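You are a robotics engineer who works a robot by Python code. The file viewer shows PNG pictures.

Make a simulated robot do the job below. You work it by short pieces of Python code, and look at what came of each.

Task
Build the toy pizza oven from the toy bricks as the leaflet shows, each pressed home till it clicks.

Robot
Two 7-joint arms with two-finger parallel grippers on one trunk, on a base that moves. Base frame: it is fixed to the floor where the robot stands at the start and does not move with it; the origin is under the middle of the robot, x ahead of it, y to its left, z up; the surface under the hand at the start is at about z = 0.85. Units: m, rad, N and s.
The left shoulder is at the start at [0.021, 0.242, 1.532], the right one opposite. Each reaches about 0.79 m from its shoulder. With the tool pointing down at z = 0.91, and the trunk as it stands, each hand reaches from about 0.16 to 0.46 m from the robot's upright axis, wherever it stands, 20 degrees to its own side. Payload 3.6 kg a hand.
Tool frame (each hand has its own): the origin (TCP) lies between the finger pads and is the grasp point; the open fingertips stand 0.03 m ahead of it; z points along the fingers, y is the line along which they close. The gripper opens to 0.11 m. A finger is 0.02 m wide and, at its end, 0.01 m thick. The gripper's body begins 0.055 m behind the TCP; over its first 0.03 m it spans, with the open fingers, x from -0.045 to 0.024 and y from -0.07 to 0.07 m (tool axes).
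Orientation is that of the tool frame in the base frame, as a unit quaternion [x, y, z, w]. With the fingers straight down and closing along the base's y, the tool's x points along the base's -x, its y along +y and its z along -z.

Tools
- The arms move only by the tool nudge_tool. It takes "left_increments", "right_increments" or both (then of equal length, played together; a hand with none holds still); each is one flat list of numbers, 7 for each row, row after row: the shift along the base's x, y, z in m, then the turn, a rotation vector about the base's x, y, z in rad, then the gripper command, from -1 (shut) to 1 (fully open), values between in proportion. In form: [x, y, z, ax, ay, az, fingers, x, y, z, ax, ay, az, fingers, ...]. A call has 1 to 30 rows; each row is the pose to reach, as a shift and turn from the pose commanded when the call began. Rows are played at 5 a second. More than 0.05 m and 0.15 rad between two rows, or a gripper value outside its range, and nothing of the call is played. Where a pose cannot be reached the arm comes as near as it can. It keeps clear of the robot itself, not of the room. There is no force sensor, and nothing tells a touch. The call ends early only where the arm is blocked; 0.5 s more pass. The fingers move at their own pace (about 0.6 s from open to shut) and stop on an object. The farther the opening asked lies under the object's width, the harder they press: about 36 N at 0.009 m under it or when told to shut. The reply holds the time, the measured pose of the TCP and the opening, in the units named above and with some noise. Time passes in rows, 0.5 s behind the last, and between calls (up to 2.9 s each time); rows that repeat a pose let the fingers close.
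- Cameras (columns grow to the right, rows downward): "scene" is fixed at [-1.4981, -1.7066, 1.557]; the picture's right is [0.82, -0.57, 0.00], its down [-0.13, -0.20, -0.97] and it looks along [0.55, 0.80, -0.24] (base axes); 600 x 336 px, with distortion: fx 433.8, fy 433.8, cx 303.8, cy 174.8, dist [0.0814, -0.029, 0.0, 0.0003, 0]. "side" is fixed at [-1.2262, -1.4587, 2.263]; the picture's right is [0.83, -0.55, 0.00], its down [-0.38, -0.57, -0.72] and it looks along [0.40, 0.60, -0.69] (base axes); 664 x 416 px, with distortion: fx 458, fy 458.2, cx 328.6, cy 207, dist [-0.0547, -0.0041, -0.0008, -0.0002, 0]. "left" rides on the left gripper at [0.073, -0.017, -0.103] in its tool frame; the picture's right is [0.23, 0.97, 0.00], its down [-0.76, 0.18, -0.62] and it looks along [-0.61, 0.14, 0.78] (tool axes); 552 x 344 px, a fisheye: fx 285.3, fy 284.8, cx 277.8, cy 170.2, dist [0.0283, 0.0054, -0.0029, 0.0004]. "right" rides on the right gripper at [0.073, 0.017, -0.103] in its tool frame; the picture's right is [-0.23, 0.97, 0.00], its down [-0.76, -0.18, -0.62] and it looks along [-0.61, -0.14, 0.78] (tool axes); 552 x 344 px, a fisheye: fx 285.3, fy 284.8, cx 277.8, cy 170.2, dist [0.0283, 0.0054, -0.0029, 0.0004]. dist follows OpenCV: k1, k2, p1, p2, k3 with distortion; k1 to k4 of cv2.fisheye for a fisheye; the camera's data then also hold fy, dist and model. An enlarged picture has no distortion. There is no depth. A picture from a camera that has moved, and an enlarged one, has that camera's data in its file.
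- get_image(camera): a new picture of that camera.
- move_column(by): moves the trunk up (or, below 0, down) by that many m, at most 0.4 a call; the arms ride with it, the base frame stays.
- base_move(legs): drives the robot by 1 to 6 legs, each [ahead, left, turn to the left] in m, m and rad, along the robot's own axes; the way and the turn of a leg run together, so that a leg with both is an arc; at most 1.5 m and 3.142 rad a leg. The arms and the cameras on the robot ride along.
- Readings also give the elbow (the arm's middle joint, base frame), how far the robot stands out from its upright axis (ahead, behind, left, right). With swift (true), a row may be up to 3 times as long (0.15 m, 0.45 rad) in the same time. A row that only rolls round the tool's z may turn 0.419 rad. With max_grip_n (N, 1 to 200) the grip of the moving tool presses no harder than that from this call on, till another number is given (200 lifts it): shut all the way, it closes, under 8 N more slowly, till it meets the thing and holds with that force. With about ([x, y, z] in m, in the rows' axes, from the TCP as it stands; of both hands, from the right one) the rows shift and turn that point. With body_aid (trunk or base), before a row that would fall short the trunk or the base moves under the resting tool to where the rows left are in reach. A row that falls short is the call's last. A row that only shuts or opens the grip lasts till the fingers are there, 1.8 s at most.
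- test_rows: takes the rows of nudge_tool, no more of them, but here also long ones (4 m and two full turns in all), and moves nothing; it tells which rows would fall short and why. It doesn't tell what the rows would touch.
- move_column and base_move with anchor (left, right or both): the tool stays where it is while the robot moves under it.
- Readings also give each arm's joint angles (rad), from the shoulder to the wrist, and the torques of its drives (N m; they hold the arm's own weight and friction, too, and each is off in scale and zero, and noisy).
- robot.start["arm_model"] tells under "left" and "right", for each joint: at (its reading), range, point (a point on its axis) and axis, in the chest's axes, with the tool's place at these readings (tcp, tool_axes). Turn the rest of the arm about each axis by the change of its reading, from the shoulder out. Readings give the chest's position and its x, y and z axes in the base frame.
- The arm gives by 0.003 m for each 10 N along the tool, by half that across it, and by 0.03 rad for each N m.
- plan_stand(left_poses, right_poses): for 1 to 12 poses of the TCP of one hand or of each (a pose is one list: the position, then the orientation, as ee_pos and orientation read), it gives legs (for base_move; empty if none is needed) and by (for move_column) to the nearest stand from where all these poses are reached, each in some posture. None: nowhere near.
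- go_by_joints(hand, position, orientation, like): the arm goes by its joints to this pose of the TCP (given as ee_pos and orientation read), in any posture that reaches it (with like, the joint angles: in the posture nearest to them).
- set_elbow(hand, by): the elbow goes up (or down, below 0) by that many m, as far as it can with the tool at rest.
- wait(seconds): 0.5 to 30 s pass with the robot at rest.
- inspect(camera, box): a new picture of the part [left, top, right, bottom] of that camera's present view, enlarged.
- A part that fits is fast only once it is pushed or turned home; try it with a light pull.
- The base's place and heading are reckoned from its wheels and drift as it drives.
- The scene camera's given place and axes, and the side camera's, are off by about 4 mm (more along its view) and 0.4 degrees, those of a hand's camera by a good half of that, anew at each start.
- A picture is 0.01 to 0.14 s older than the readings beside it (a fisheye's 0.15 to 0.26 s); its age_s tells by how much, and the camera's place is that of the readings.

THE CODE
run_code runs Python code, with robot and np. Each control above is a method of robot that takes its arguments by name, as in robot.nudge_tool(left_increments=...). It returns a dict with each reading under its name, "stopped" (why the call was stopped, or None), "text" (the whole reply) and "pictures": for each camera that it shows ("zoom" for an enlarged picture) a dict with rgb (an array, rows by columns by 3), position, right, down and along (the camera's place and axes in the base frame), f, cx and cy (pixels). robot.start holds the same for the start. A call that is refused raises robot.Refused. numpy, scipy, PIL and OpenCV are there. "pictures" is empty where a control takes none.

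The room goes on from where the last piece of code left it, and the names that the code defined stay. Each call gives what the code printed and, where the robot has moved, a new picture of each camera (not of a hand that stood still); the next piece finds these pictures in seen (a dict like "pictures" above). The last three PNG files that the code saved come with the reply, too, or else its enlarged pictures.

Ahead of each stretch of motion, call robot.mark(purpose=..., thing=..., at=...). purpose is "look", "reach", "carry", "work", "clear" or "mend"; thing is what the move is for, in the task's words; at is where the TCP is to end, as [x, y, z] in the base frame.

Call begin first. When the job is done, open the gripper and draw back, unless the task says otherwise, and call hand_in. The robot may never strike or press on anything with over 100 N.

Request:
begin()

```text
The code runs in /workdir/runs/start0.
t: 0.0
left_ee_pos: [0.343, -0.058, 1.2737]
left_orientation: [-0.001, 1.0, -0.001, 0.0]
left_gripper_width: 0.1102
left_joint angles: [1.377, 0.061, -1.583, 1.676, 1.986, -1.906, 2.232]
left_joint torques: [18.12, -0.42, 7.84, 0.89, -0.24, 0.19, -0.05]
left_elbow: [0.3265, 0.2304, 1.472]
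right_ee_pos: [0.1673, -0.6767, 1.1908]
right_orientation: [0.0, 1.0, 0.0, -0.001]
right_gripper_width: 0.1101
right_joint angles: [-0.826, 1.016, 0.841, 1.478, 1.765, -1.778, 0.061]
right_joint torques: [-0.04, 10.5, 6.3, 2.16, -0.07, -0.08, 0.0]
right_elbow: [-0.0712, -0.5158, 1.4211]
trunk travel left (down, up): [-0.645, 0.118]
robot x, y, heading: [-0.0014, 0.0013, -0.002]
stands out: [0.407, 0.284, 0.302, 0.748]
chest position: [0.001, 0.0001, 1.5328]
chest axes: [[1.0, 0.0, -0.0035], [0.0, 1.0, 0.0003], [0.0035, -0.0003, 1.0]]
at 0 s; pictures: scene, right, left, side
```

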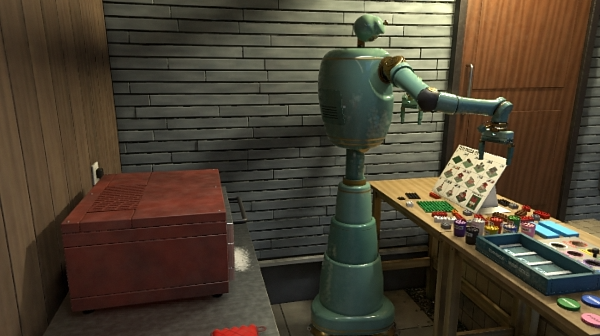

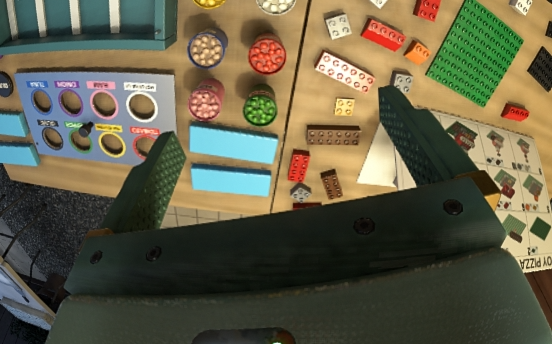

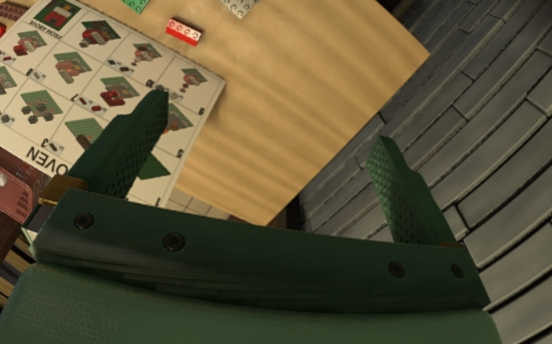

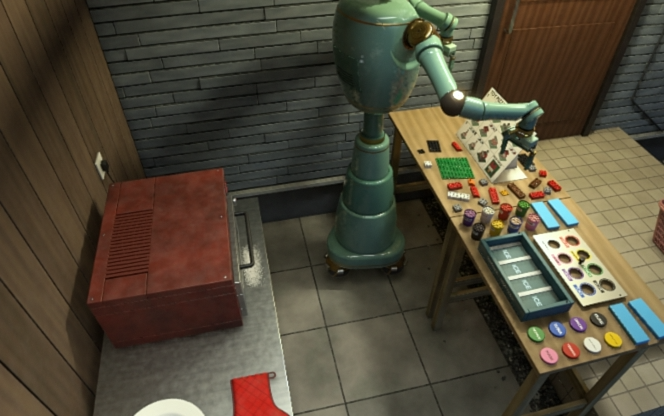

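```python
import numpy as np, cv2
from PIL import Image
print(robot.start.keys())
for k,v in robot.start['pictures'].items():
    print(k,{a:(b if a!='rgb' else b.shape) for a,b in v.items()})
print(robot.start['arm_model'])
r=robot.inspect(camera='scene',box=[425,135,515,220])
print({a:(b if a!='rgb' else b.shape) for a,b in r['pictures']['zoom'].items()})
Image.fromarray(r['pictures']['zoom']['rgb']).save('a.png')
r=robot.inspect(camera='side',box=[400,80,580,240])
Image.fromarray(r['pictures']['zoom']['rgb']).save('b.png')
r=robot.inspect(camera='left',box=[0,0,250,220])
Image.fromarray(r['pictures']['zoom']['rgb']).save('c.png')
```

```text
dict_keys(['stopped', 'text', 't', 'left_ee_pos', 'left_orientation', 'left_gripper_width', 'left_joint angles', 'left_joint torques', 'left_elbow', 'right_ee_pos', 'right_orientation', 'right_gripper_width', 'right_joint angles', 'right_joint torques', 'right_elbow', 'trunk travel left (down, up)', 'robot x, y, heading', 'stands out', 'chest position', 'chest axes', 'pictures', 'arm_model'])
scene {'position': array([-1.4981, -1.7066,  1.557 ]), 'right': array([ 0.8248, -0.5655,  0.    ]), 'down': array([-0.1342, -0.1958, -0.9714]), 'along': array([ 0.5493,  0.8012, -0.2374]), 'f': 433.8, 'cx': 303.8, 'cy': 174.8, 'fy': 433.8, 'dist': array([ 0.0814, -0.029 ,  0.    ,  0.0003,  0.    ]), 'model': 'radial', 'age_s': 0.035, 'rgb': (336, 600, 3)}
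right {'position': array([ 0.0925, -0.6595,  1.294 ]), 'right': array([ 0.226 ,  0.9742, -0.001 ]), 'down': array([ 0.7621, -0.1762,  0.6231]), 'along': array([ 0.6067, -0.1416, -0.7822]), 'f': 285.3, 'cx': 277.8, 'cy': 170.2, 'fy': 284.8, 'dist': array([ 0.0283,  0.0054, -0.0029,  0.0004]), 'model': 'fisheye', 'age_s': 0.216, 'rgb': (344, 552, 3)}
left {'position': array([ 0.2718, -0.0749,  1.3766]), 'right': array([-0.2288,  0.9734,  0.0019]), 'down': array([0.7628, 0.1782, 0.6216]), 'along': array([ 0.6048,  0.1437, -0.7833]), 'f': 285.3, 'cx': 277.8, 'cy': 170.2, 'fy': 284.8, 'dist': array([ 0.0283,  0.0054, -0.0029,  0.0004]), 'model': 'fisheye', 'age_s': 0.2, 'rgb': (344, 552, 3)}
side {'position': array([-1.2262, -1.4587,  2.263 ]), 'right': array([ 0.8323, -0.5543,  0.    ]), 'down': array([-0.3826, -0.5746, -0.7235]), 'along': array([ 0.401 ,  0.6022, -0.6903]), 'f': 458.0, 'cx': 328.6, 'cy': 207.0, 'fy': 458.2, 'dist': array([-0.0547, -0.0041, -0.0008, -0.0002,  0.    ]), 'model': 'radial', 'age_s': 0.017, 'rgb': (416, 664, 3)}
{'left': {'at': [1.37672, 0.06039, -1.58354, 1.67604, 1.98584, -1.90625, 2.23158], 'range': [[-1.15192, 2.96706], [-0.40143, 2.56563], [-2.56563, 2.56563], [0.03491, 2.51327], [-2.86234, 2.86234], [-2.86234, 2.86234], [-3.00197, 3.00197]], 'point': [[0.0196, 0.1741, 0.0002], [0.0196, 0.2422, 0.0002], [0.1113, 0.2478, -0.0178], [0.3269, 0.2319, -0.0605], [0.3512, 0.1385, -0.0665], [0.3421, -0.0571, -0.0672], [0.3423, -0.0571, -0.1222]], 'axis': [[0.0, -1.0, 0.0003], [0.1927, 0.0003, 0.9813], [-0.9795, -0.0603, 0.1923], [-0.1934, 0.0125, -0.981], [0.0464, 0.9989, 0.0036], [-0.6859, 0.5308, 0.4978], [-0.0034, 0.0, 1.0]], 'slides': [False, False, False, False, False, False, False], 'tcp': [0.3428, -0.0571, -0.2572], 'tool_axes': [[-1.0, -0.0009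, -0.0034], [-0.0009, 1.0, 0.0], [0.0034, 0.0, -1.0]]}, 'right': {'at': [-0.82484, 1.01526, 0.84125, 1.47882, 1.76453, -1.77867, 0.06178], 'range': [[-1.15192, 2.96706], [-0.40143, 2.56563], [-2.56563, 2.56563], [0.03491, 2.51327], [-2.86234, 2.86234], [-2.86234, 2.86234], [-3.00197, 3.00197]], 'point': [[0.0196, -0.1732, 0.0003], [0.0196, -0.2413, 0.0003], [-0.0166, -0.3208, -0.0332], [-0.0744, -0.5178, -0.113], [-0.0072, -0.5847, -0.1318], [0.1647, -0.6767, -0.1498], [0.1649, -0.6767, -0.2048]], 'axis': [[0.0, -1.0, 0.0003], [-0.6789, 0.0002, 0.7343], [-0.3873, -0.8497, -0.3578], [-0.0902, -0.3513, 0.9319], [0.8781, -0.4696, -0.092], [0.0549, -0.8646, -0.4995], [0.0035, -0.0005, -1.0]], 'slides': [False, False, False, False, False, False, False], 'tcp': [0.1654, -0.6768, -0.3398], 'tool_axes': [[-1.0, 0.0003, -0.0035], [0.0003, 1.0, -0.0005], [0.0035, -0.0005, -1.0]]}}
{'position': array([-1.4981, -1.7066,  1.557 ]), 'right': array([ 0.8248, -0.5655,  0.    ]), 'down': array([-0.1342, -0.1958, -0.9714]), 'along': array([ 0.5493,  0.8012, -0.2374]), 'f': 1706.0, 'cx': -344.8, 'cy': 155.2, 'age_s': 0.035, 'rgb': (332, 600, 3)}
at 0 s; pictures: a.png, b.png, c.png
```

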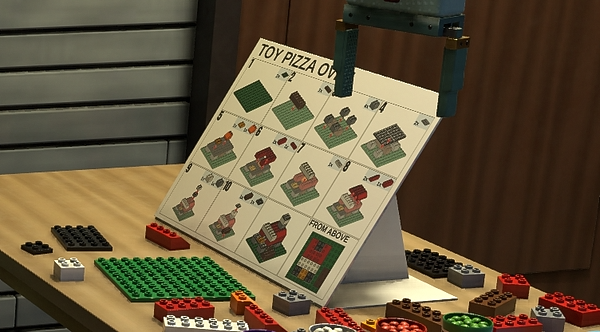

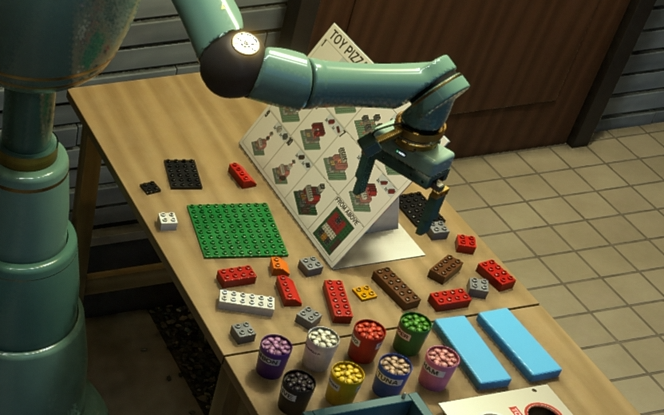

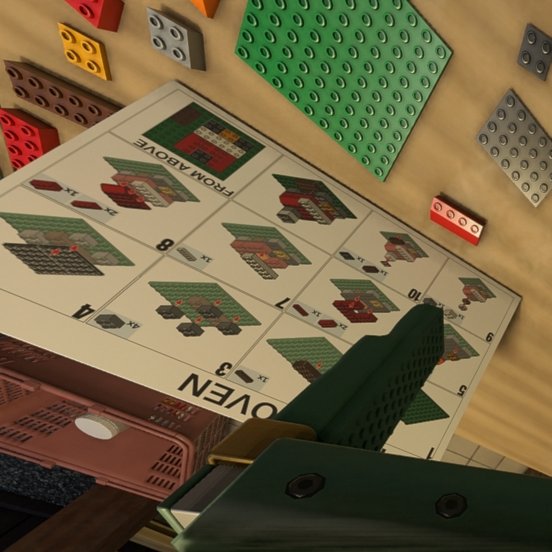

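```python
def Z(cam,box,name=None,rot=0,scale=1):
    r=robot.inspect(camera=cam,box=[int(b) for b in box])
    p=r['pictures']['zoom']
    if name:
        im=Image.fromarray(p['rgb'])
        if scale!=1: im=im.resize((int(im.width*scale),int(im.height*scale)),Image.LANCZOS)
        if rot: im=im.rotate(rot,expand=True,resample=Image.BICUBIC)
        im.save(name)
    return p
p=Z('scene',[440,140,510,196],'a.png',scale=2); print(p['f'],p['rgb'].shape)
p=Z('scene',[430,165,500,221],'b.png',scale=2); print(p['f'],p['rgb'].shape)
p=Z('left',[0,0,100,100],'c.png',rot=180,scale=1.5); print(p['f'],p['rgb'].shape,p)
```

```text
2592.2 (332, 600, 3)
2592.2 (332, 600, 3)
579.0 (552, 552, 3) {'position': array([ 0.2718, -0.0749,  1.3766]), 'right': array([-0.2288,  0.9734,  0.0019]), 'down': array([0.7628, 0.1782, 0.6216]), 'along': array([ 0.6048,  0.1437, -0.7833]), 'f': 579.0, 'cx': 970.8, 'cy': 656.7, 'age_s': 0.2, 'rgb': array([[[176, 138,  83],
        [178, 139,  84],
        [179, 138,  84],
        ...,
        [ 70, 136,  69],
        [ 71, 135,  69],
        [ 70, 135,  68]],

       [[175, 136,  81],
        [176, 137,  83],
        [178, 138,  84],
        ...,
        [ 70, 136,  69],
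        [ 70, 135,  69],
        [ 70, 134,  67]],

       [[175, 136,  81],
        [175, 136,  81],
        [177, 137,  83],
        ...,
        [ 72, 139,  72],
        [ 71, 138,  70],
        [ 71, 138,  70]],

       ...,

       [[ 59,  32,  22],
        [ 61,  33,  22],
        [ 61,  32,  21],
        ...,
        [ 79,  90,  54],
        [ 88,  98,  63],
        [ 95, 106,  69]],

       [[ 59,  32,  24],
        [ 60,  33,  23],
        [ 62,  34,  23],
        ...,
        [ 84,  95,  59],
        [ 81,  90,  56],
        [ 87,  96,  61]],

       [[ 61,  34,  25],
        [ 65,  37,  27],
        [ 68,  40,  29],
        ...,
        [ 80,  89,  55],
        [ 83,  90,  58],
        [ 79,  85,  53]]], shape=(552, 552, 3), dtype=uint8)}
at 0 s; pictures: a.png, b.png, c.png
```

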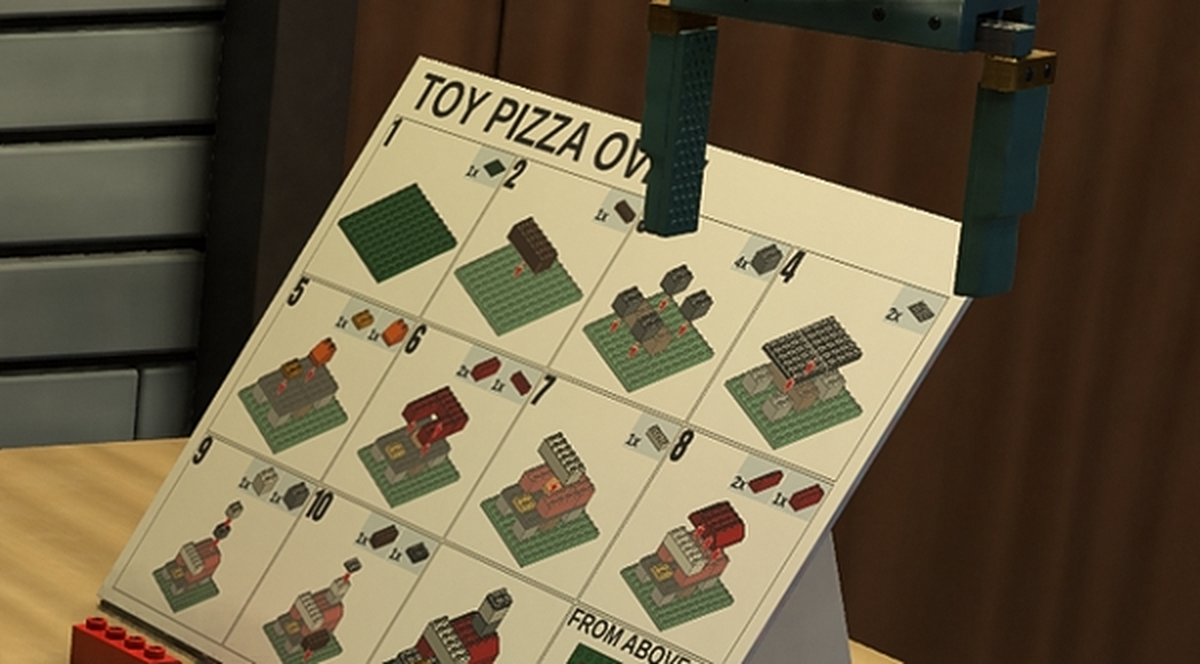

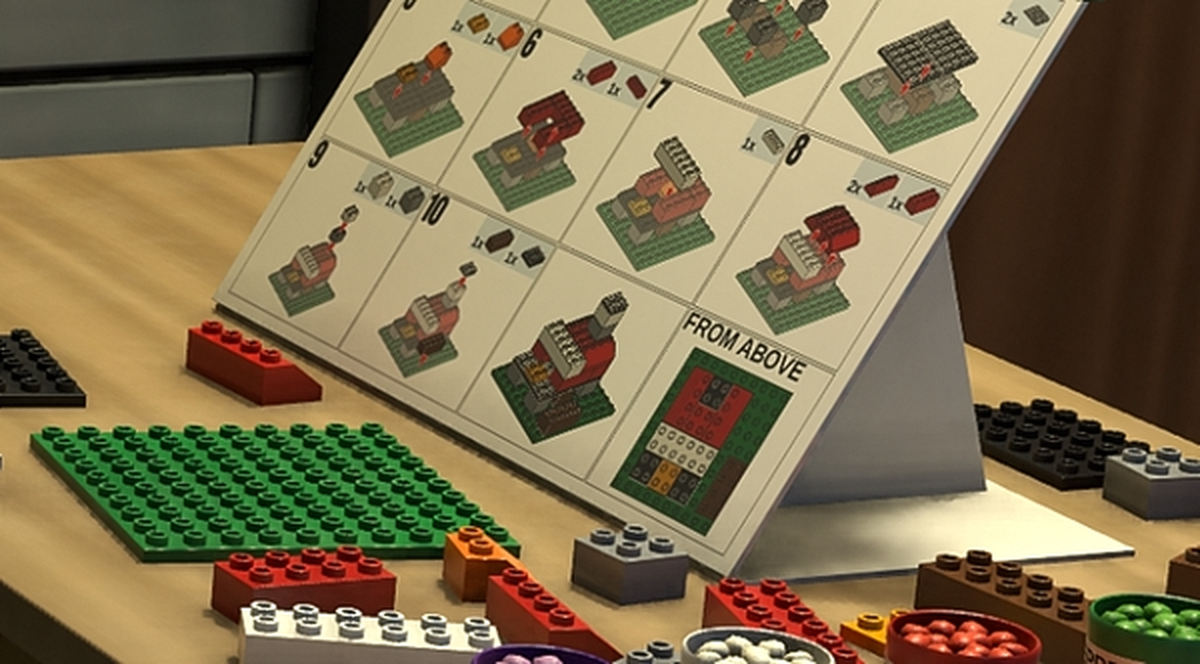

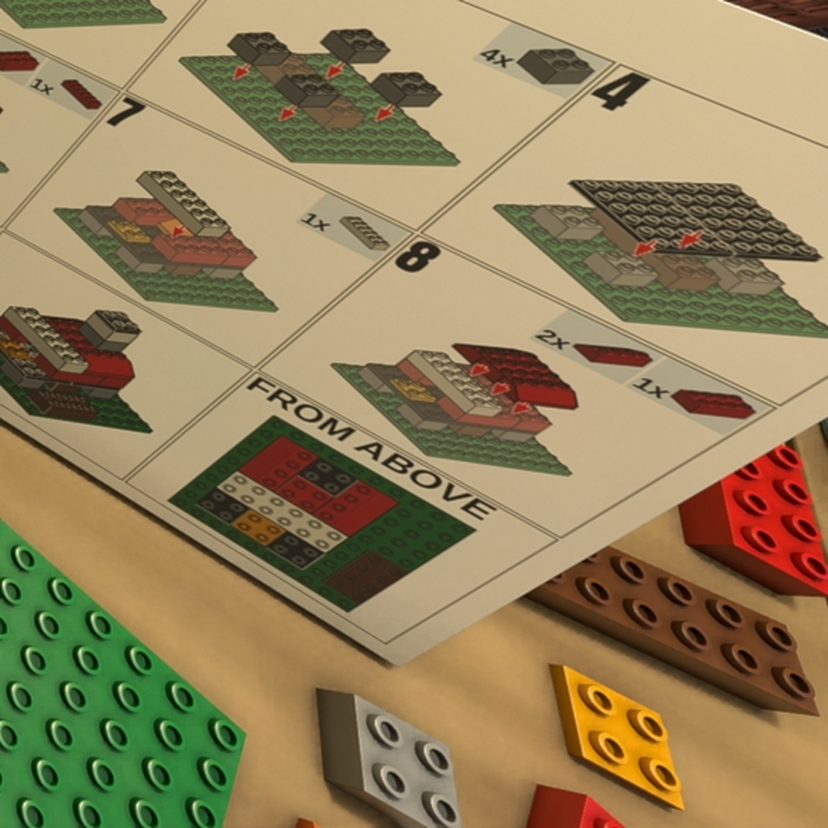

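```python
from scipy.spatial.transform import Rotation as Rot
from scipy.optimize import least_squares
def camR(p): return np.array([p['right'],p['down'],p['along']],float)
def proj(p,X):
    X=np.asarray(X,float); sh=X.shape[:-1]; X=X.reshape(-1,3)
    c=(X-np.asarray(p['position']))@camR(p).T
    fy=p.get('fy',p['f']); m=p.get('model')
    if m=='fisheye':
        r=np.hypot(c[:,0],c[:,1]); th=np.arctan2(r,c[:,2]); k=p['dist']
        td=th*(1+k[0]*th**2+k[1]*th**4+k[2]*th**6+k[3]*th**8)
        x=c[:,0]/np.maximum(r,1e-12)*td; y=c[:,1]/np.maximum(r,1e-12)*td
    else:
        x=c[:,0]/c[:,2]; y=c[:,1]/c[:,2]
        if m=='radial':
            k1,k2,p1,p2,k3=p['dist']; r2=x*x+y*y; s=1+k1*r2+k2*r2**2+k3*r2**3
            x,y=x*s+2*p1*x*y+p2*(r2+2*x*x), y*s+p1*(r2+2*y*y)+2*p2*x*y
    return np.stack([p['f']*x+p['cx'],fy*y+p['cy']],-1).reshape(sh+(2,))
def ray(p,uv):
    uv=np.asarray(uv,float).reshape(-1,2); fy=p.get('fy',p['f']); m=p.get('model')
    x=(uv[:,0]-p['cx'])/p['f']; y=(uv[:,1]-p['cy'])/fy
    if m=='fisheye':
        td=np.hypot(x,y); th=td.copy(); k=p['dist']
        for i in range(20): th=td/(1+k[0]*th**2+k[1]*th**4+k[2]*th**6+k[3]*th**8)
        d=np.stack([x/np.maximum(td,1e-12)*np.sin(th),y/np.maximum(td,1e-12)*np.sin(th),np.cos(th)],-1)
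    else:
        if m=='radial':
            K=np.eye(3); u=cv2.undistortPoints(np.stack([x,y],-1)[:,None],K,np.array(p['dist']))[:,0]; x,y=u[:,0],u[:,1]
        d=np.stack([x,y,np.ones_like(x)],-1)
    d=d@camR(p); return d/np.linalg.norm(d,axis=1,keepdims=True)
def onz(p,uv,z):
    d=ray(p,uv); o=np.asarray(p['position']); return o+d*((z-o[2])/d[:,2])[:,None]
def tri(obs):
    A=np.zeros((3,3)); b=np.zeros(3)
    for p,uv in obs:
        d=ray(p,uv)[0]; M=np.eye(3)-np.outer(d,d); A+=M; b+=M@np.asarray(p['position'])
    X=np.linalg.solve(A,b)
    return X,[np.round(proj(p,X)-uv,1) for p,uv in obs]
pS=Z('scene',[425,135,515,220],'a.png',scale=2)
pL=Z('left',[0,0,250,220],'c.png',scale=2)
pR=Z('right',[290,0,552,300],'b.png',scale=2)
```

```text
at 0 s; pictures: a.png, c.png, b.png
```

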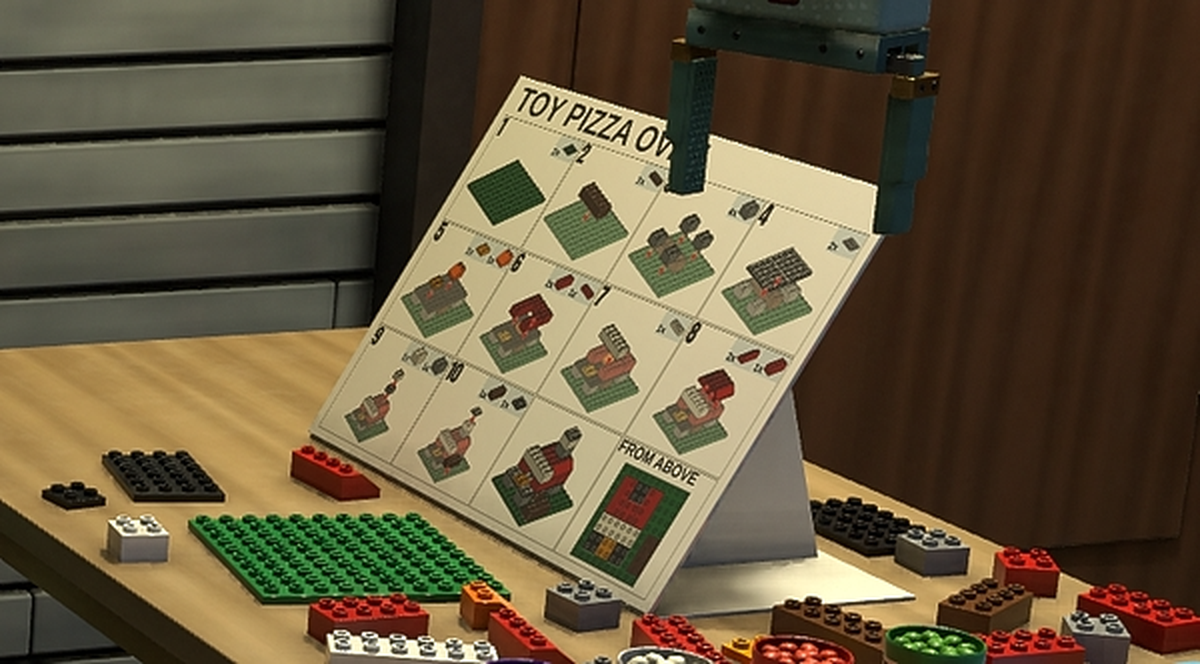

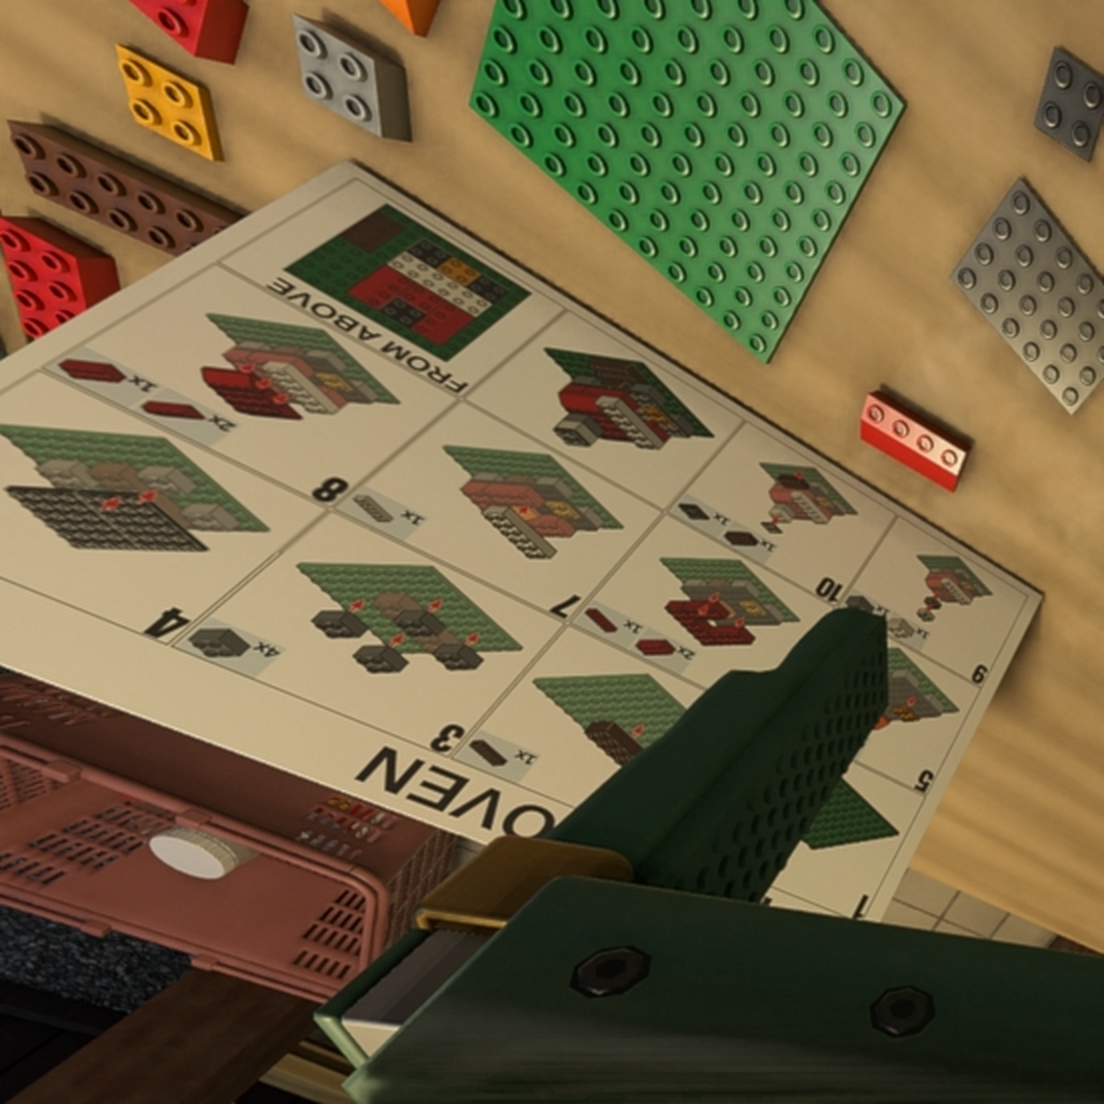

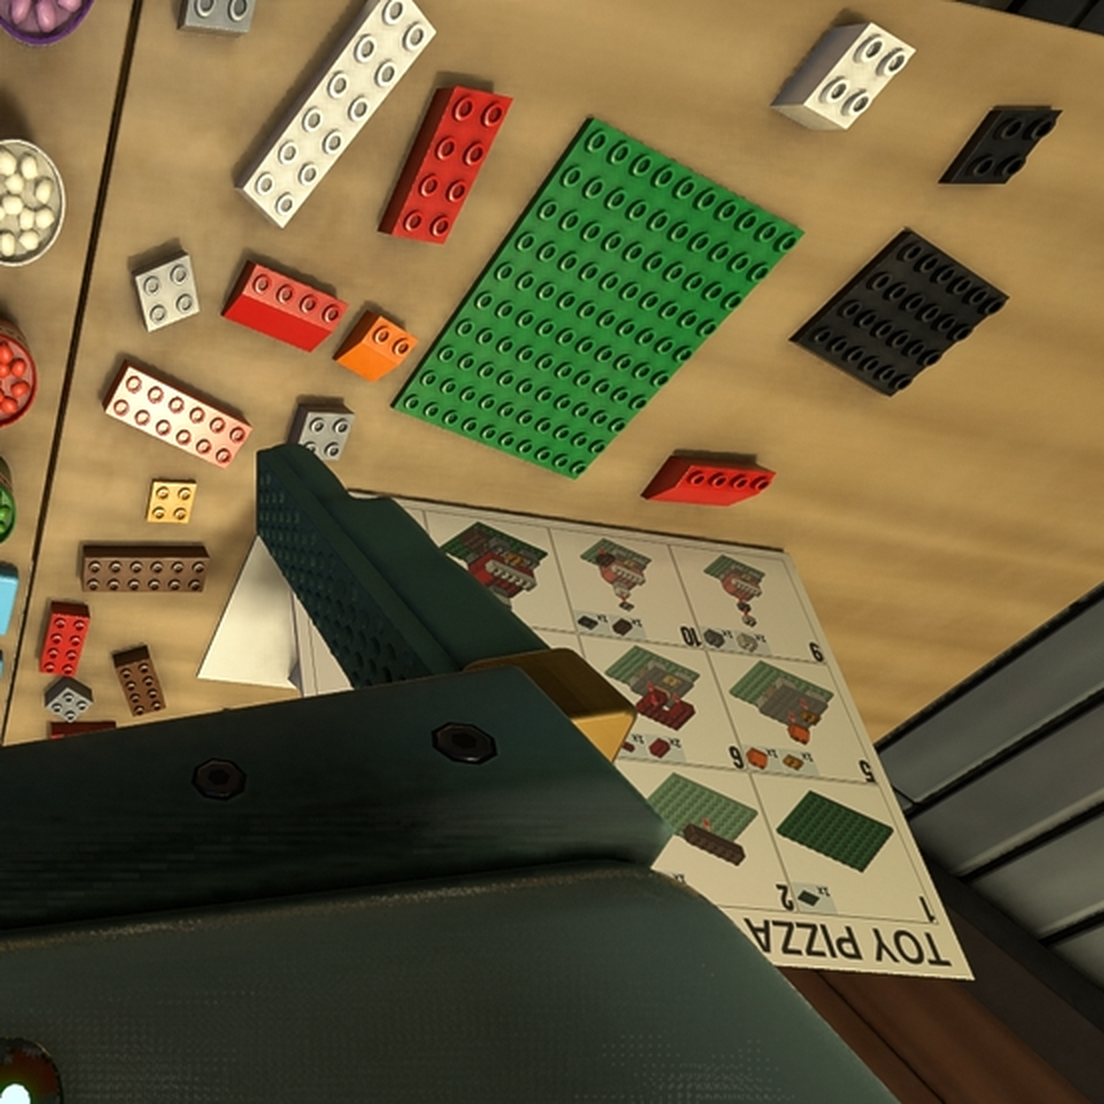

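```python
h=lambda u,v:np.array([(u+.5)/2-.5,(v+.5)/2-.5])
BL=tri([(pS,h(309,431)),(pL,h(1043,595)),(pR,h(788,551))]);print(BL)
BR=tri([(pS,h(646,612)),(pL,h(350,162))]);print(BR)
TL=tri([(pS,h(521,75)),(pR,h(974,979))]);print(TL)
# plate corners
A=tri([(pS,h(189,519)),(pL,h(906,102)),(pR,h(804,232))]);print(A)
B=tri([(pS,h(420,515)),(pL,h(768,363)),(pR,h(577,478))]);print(B)
C=tri([(pS,h(510,592)),(pL,h(470,104)),(pR,h(393,406))]);print(C)
D=tri([(pS,h(257,597)),(pR,h(591,118))]);print(D)
for a,b in((A,B),(B,C),(C,D),(D,A),(BL,BR),(BL,TL)): print(np.linalg.norm(a[0]-b[0]), np.degrees(np.arctan2(*(b[0]-a[0])[[1,0]])))
```

```text
(array([ 0.47550383, -0.12742212,  0.86603358]), [array([-0.3,  5.9]), array([-1.9, -2. ]), array([7.7, 4.3])])
(array([ 0.32942419, -0.5094197 ,  0.86903758]), [array([-1.4,  0.8]), array([-1.6,  0.9])])
(array([ 0.54840434, -0.23567296,  1.14210391]), [array([3.2, 4.5]), array([13.1,  4.5])])
(array([ 0.23641489, -0.22598733,  0.86632781]), [array([0.5, 5.8]), array([-3.7, -3.2]), array([10. ,  1.7])])
(array([ 0.37044076, -0.30835071,  0.86691205]), [array([-0.4,  5.6]), array([-3.6, -2.6]), array([5.8, 3.4])])
(array([ 0.28696034, -0.44375744,  0.86643886]), [array([0.3, 5. ]), array([-5.7, -5.2]), array([4.7, 3. ])])
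(array([ 0.14757849, -0.36613183,  0.87083073]), [array([4.5, 3. ]), array([ 8.5, -5.2])])
0.1573117984322634 -31.572119292672774
0.15907289056109272 -121.65449942131761
0.159600510906548 150.88535561268873
0.16598994953917337 57.6297390422359
0.4089870788920776 -110.92734711123731
0.305364622692614 -56.042075767783714
at 0 s; pictures: none, as the robot has not moved
```

```python
cams=dict(robot.start['pictures'])
def rect(cam,O,ex,ey,w,hh,res,pad=2):
    nx,ny=int(w/res),int(hh/res)
    gx,gy=np.meshgrid((np.arange(nx)+.5)*res,(np.arange(ny)+.5)*res)
    X=O+gx[...,None]*ex+gy[...,None]*ey
    uv=proj(cams[cam],X[::20,::20])
    H,W=cams[cam]['rgb'].shape[:2]
    box=[max(0,uv[...,0].min()-pad),max(0,uv[...,1].min()-pad),min(W,uv[...,0].max()+pad+1),min(H,uv[...,1].max()+pad+1)]
    p=Z(cam,box)
    m=proj(p,X).astype(np.float32)
    return cv2.remap(p['rgb'],m[...,0],m[...,1],cv2.INTER_CUBIC)
ex=BR[0]-BL[0]; LW=np.linalg.norm(ex); ex/=LW
ey=BL[0]-TL[0]; ey-=ex*(ey@ex); LH=np.linalg.norm(ey); ey/=LH
LO=BL[0]-ey*LH
print(ex,ey,LW,LH,np.cross(ey,ex))
for cam,n in(('left','a.png'),('right','b.png'),('scene','c.png')):
    Image.fromarray(rect(cam,LO-.01*ex-.01*ey,ex,ey,LW+.02,LH+.02,0.0004)).save(n)
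```

```text
[-0.35717422 -0.9340089   0.00734497] [-0.33992232  0.12265717 -0.93242052] 0.4089870788920776 0.2954718897825806 [-0.86998816  0.33553329  0.36130045]
at 0 s; pictures: a.png, b.png, c.png
```

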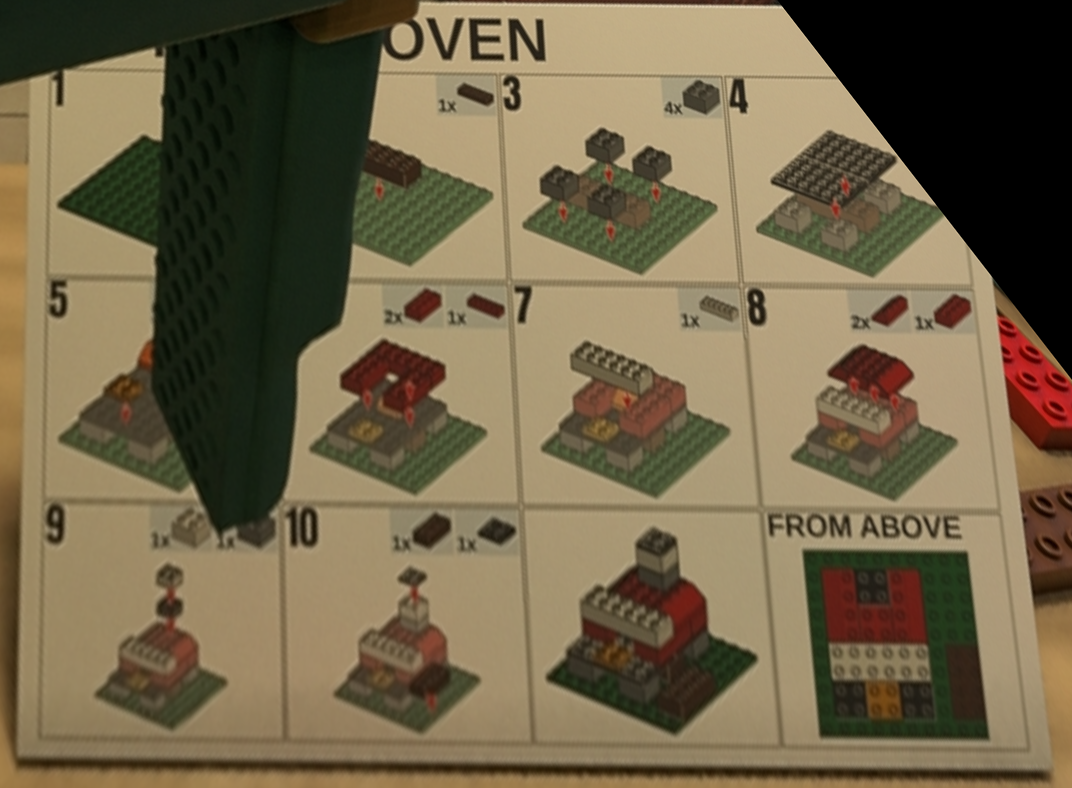

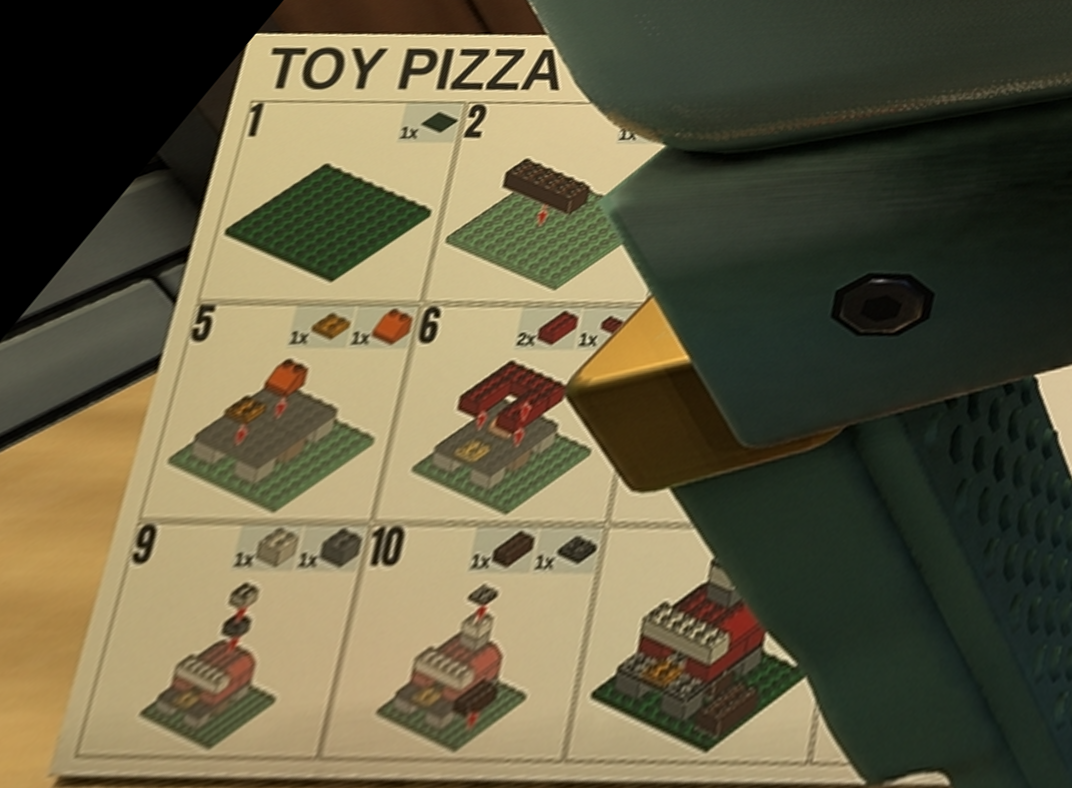

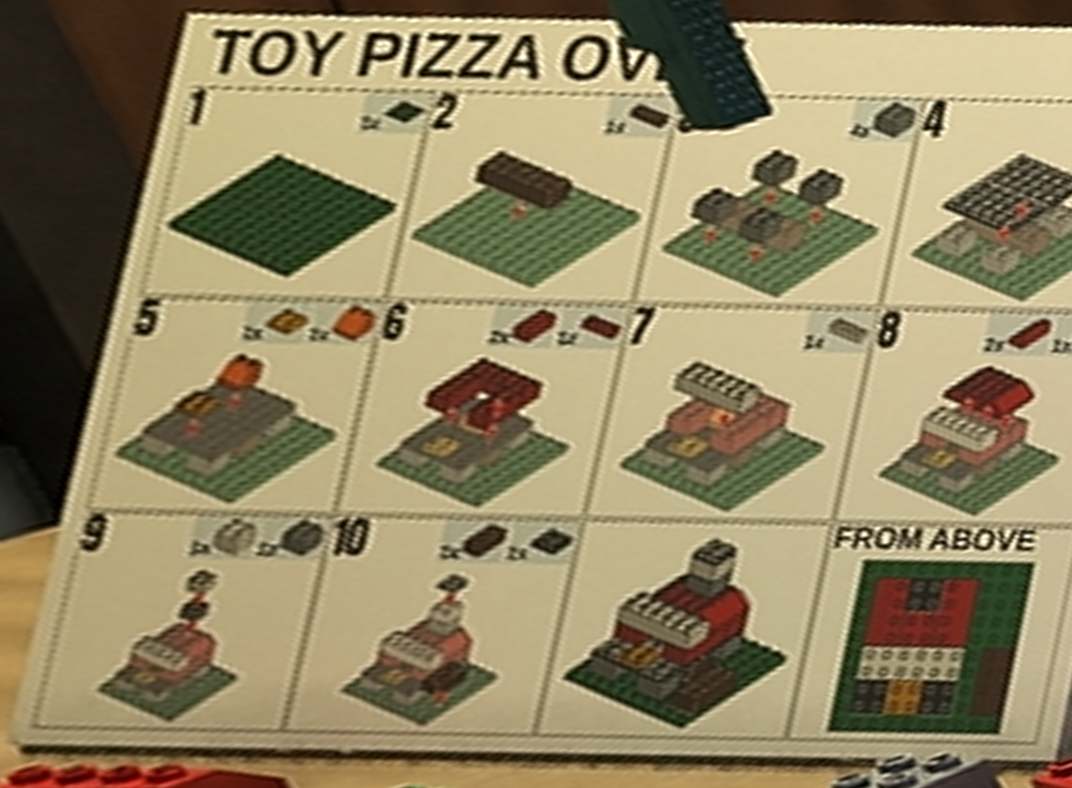

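```python
d=ray(pS,h(521,75))[0]; o=pS['position']
t=((BL[0]-o)@ex)/(d@ex); TL2=o+t*d; print(TL2)
d=ray(pR,h(974,979))[0]; o=pR['position']
t=((BL[0]-o)@ex)/(d@ex); TL3=o+t*d; print(TL3)
TLm=(TL2+TL3)/2
ey=BL[0]-TLm; ey-=ex*(ey@ex); LH=np.linalg.norm(ey); ey/=LH; LO=BL[0]-ey*LH; print(ey,LH, LO, LO+ex*LW)
def panel(cam,i,res=0.00016):
    r,c=divmod(i-1,4)
    w=(LW-0.016)/4; hh=(LH-0.034)/3
    return rect(cam,LO+ex*(0.008+c*w-0.006)+ey*(0.027+r*hh-0.005),ex,ey,w+0.012,hh+0.01,res)
Image.fromarray(np.hstack([panel('left',3),panel('left',4)])).save('a.png')
Image.fromarray(np.hstack([panel('left',11),panel('left',12)])).save('b.png')
Image.fromarray(np.hstack([panel('right',2),panel('right',5)])).save('c.png')
```

```text
[ 0.61778199 -0.17972518  1.13377729]
[ 0.61664095 -0.17944969  1.11332213]
[-0.47469362  0.17474387 -0.86263002] 0.29852441922477635 [ 0.61721147 -0.17958744  1.12354971] [ 0.47113183 -0.56158501  1.12655371]
at 0 s; pictures: a.png, b.png, c.png
```

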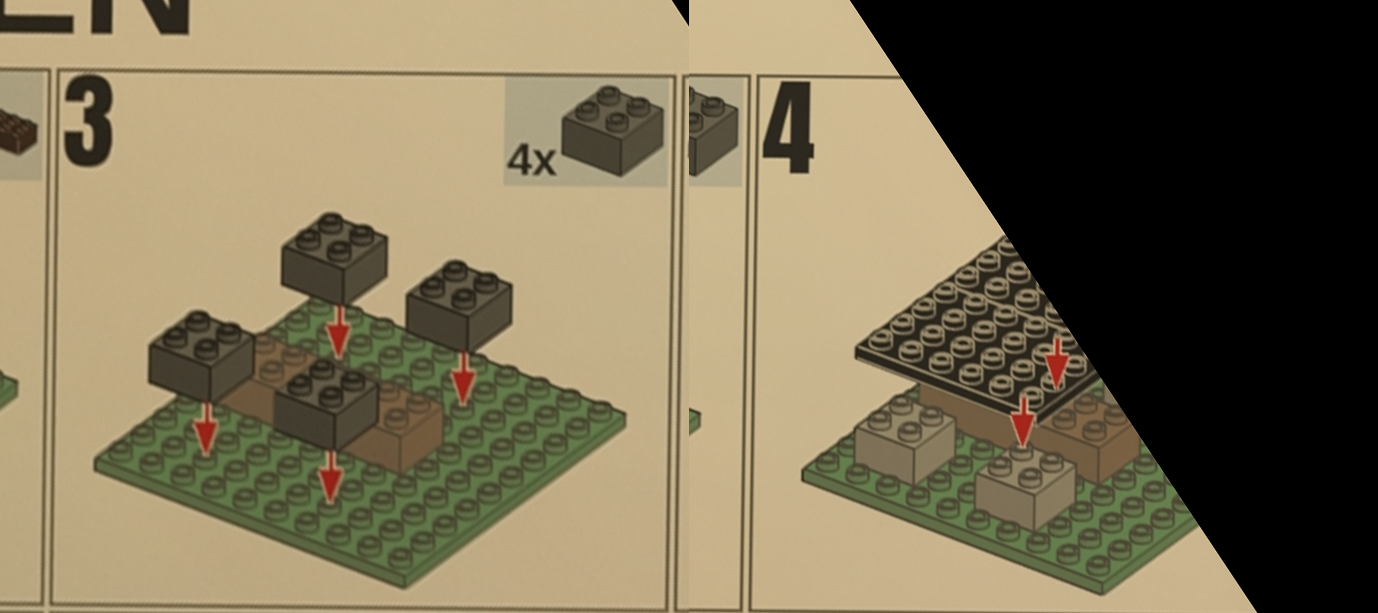

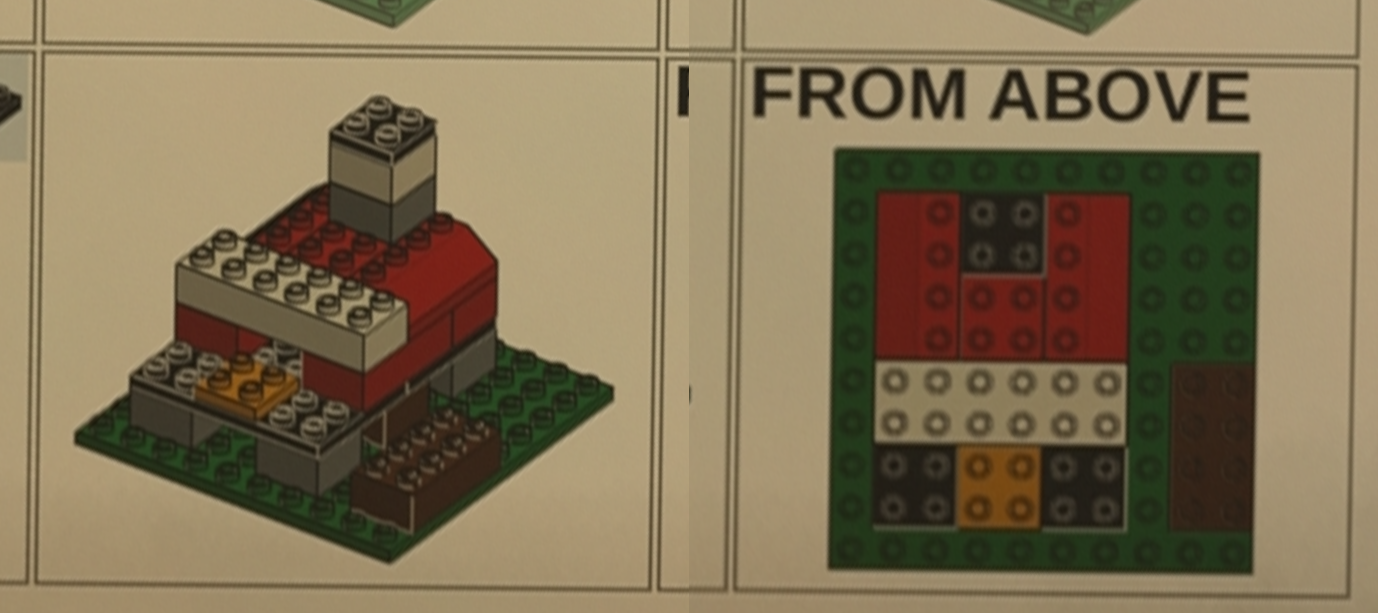

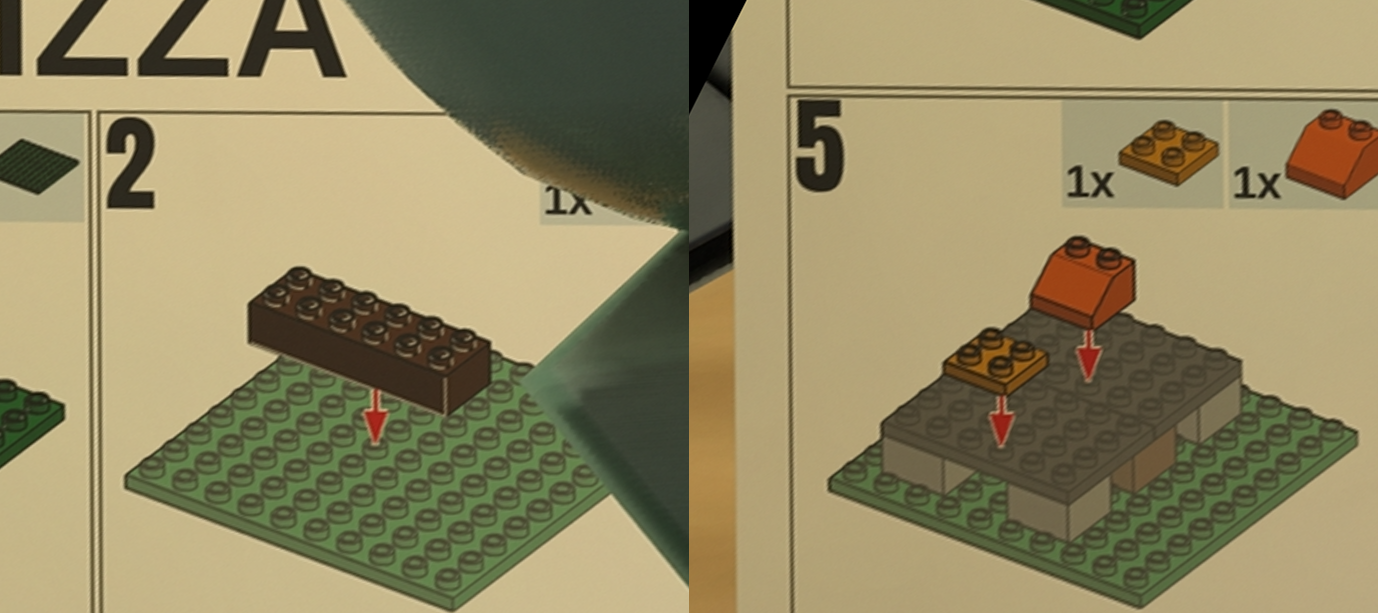

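```python
Image.fromarray(np.hstack([panel('left',6),panel('left',7)])).save('a.png')
Image.fromarray(np.hstack([panel('left',8),panel('left',10)])).save('b.png')
Image.fromarray(np.hstack([panel('right',6),panel('right',9)])).save('c.png')
```

```text
at 0 s; pictures: a.png, b.png, c.png
```

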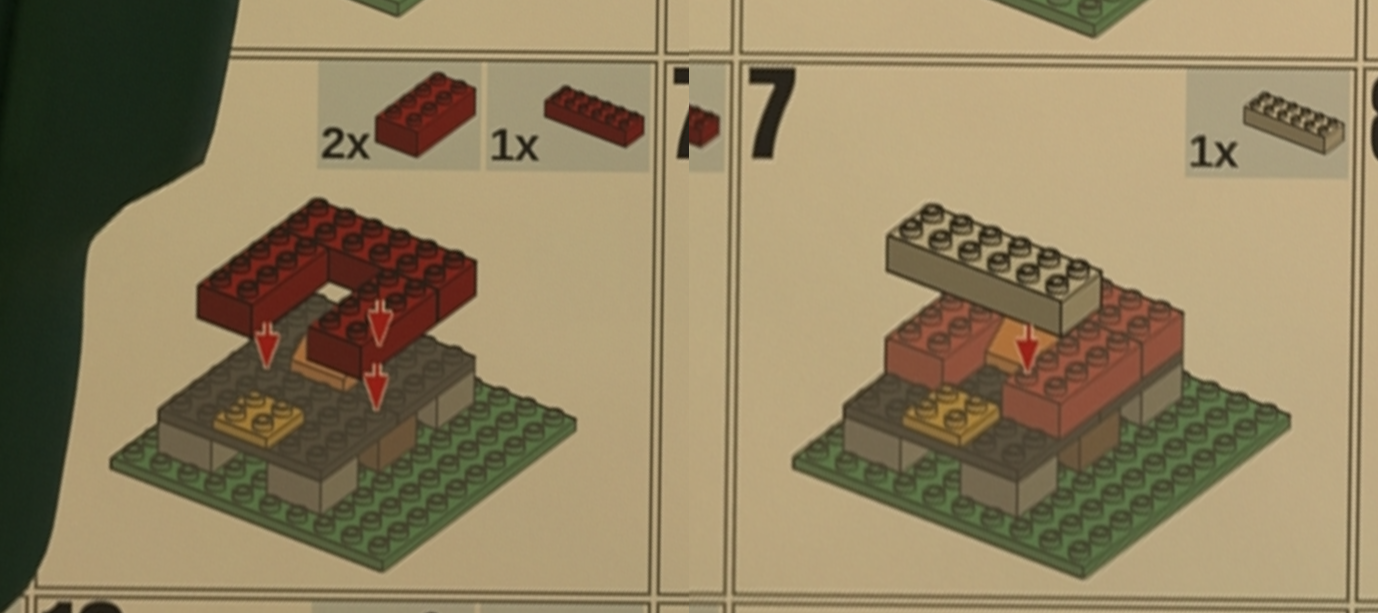

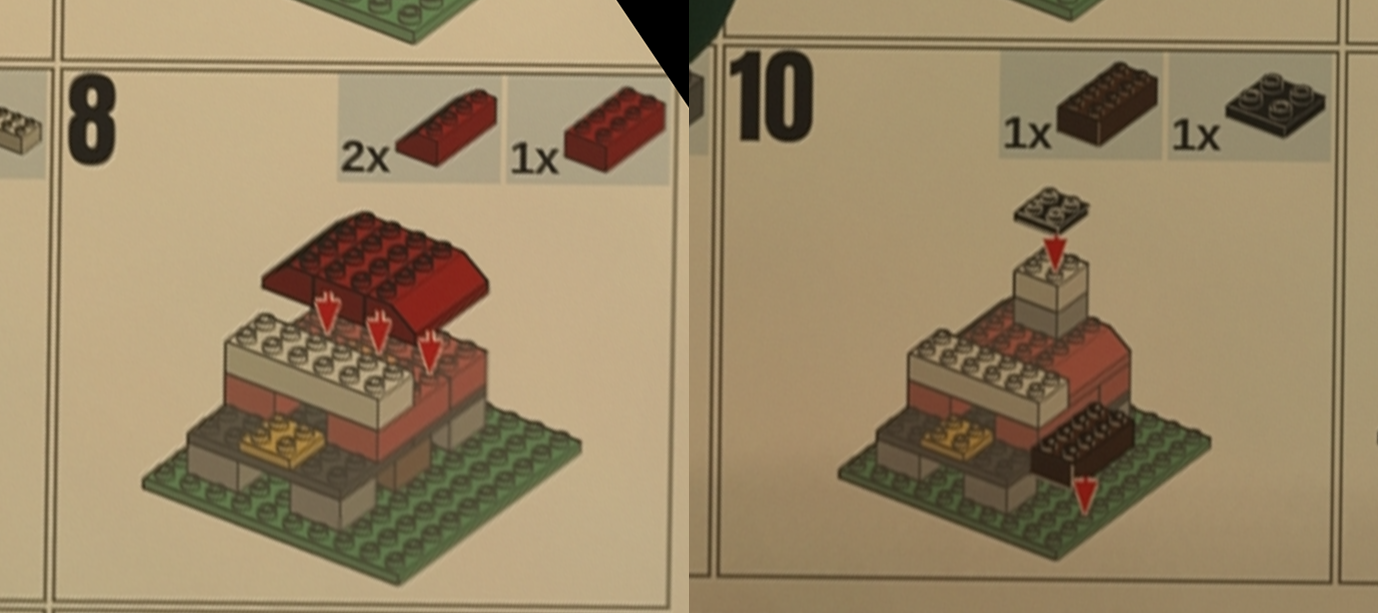

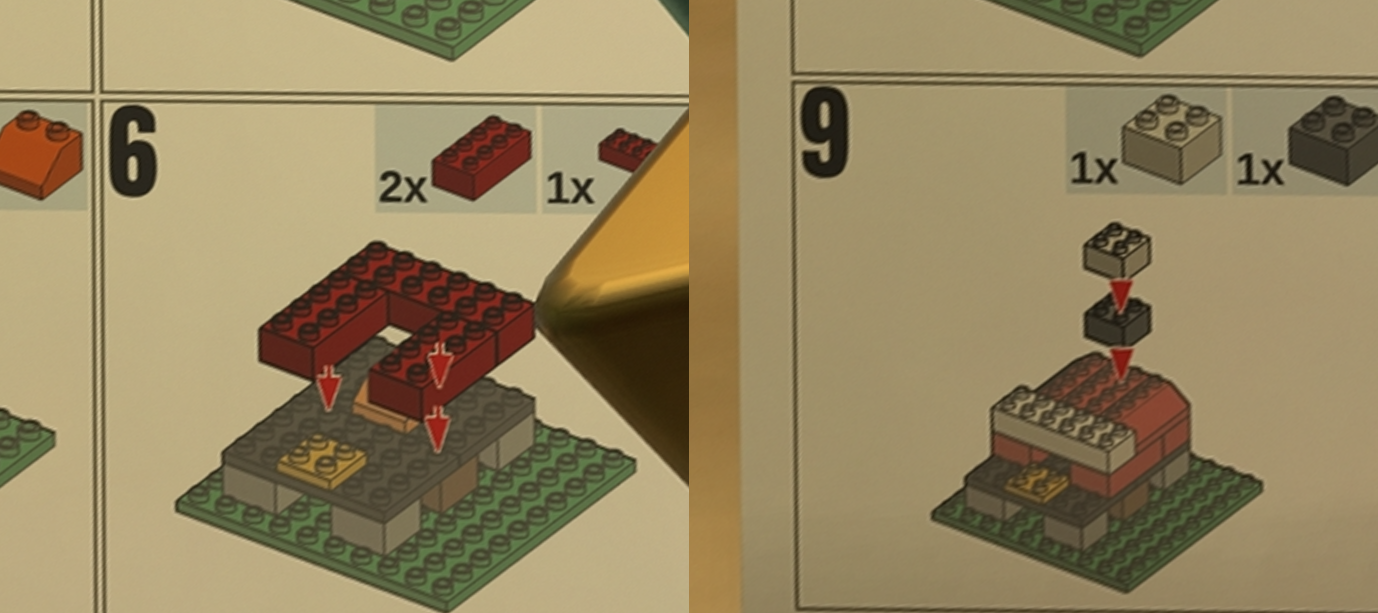

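```python
from PIL import ImageDraw
def topmap(cam,x0,x1,y0,y1,z,res,name,grid=0.05):
    # picture up = +x, picture right = -y
    im=rect(cam,np.array([x1,y1,z]),np.array([0,-1.,0]),np.array([-1.,0,0]),y1-y0,x1-x0,res)
    im=Image.fromarray(im); d=ImageDraw.Draw(im)
    if grid:
        for x in np.arange(np.ceil(x0/grid)*grid,x1,grid):
            for y in np.arange(np.ceil(y0/grid)*grid,y1,grid):
                a,b=(y1-y)/res,(x1-x)/res; d.line([a-3,b,a+3,b],fill=(0,255,255)); d.line([a,b-3,a,b+3],fill=(0,255,255))
            d.text((2,(x1-x)/res-5),'%.2f'%x,fill=(255,255,0))
        for y in np.arange(np.ceil(y0/grid)*grid,y1,grid): d.text(((y1-y)/res-12,2),'%.2f'%y,fill=(255,255,0))
    im.save(name)
topmap('side',-0.1,0.8,-1.0,0.1,0.879,0.001,'a.png')
topmap('right',-0.1,0.8,-1.0,0.1,0.879,0.001,'b.png')
topmap('side',-0.6,1.1,-1.6,0.5,0.86,0.002,'c.png',0.1)
```

```text
at 0 s; pictures: a.png, b.png, c.png
```

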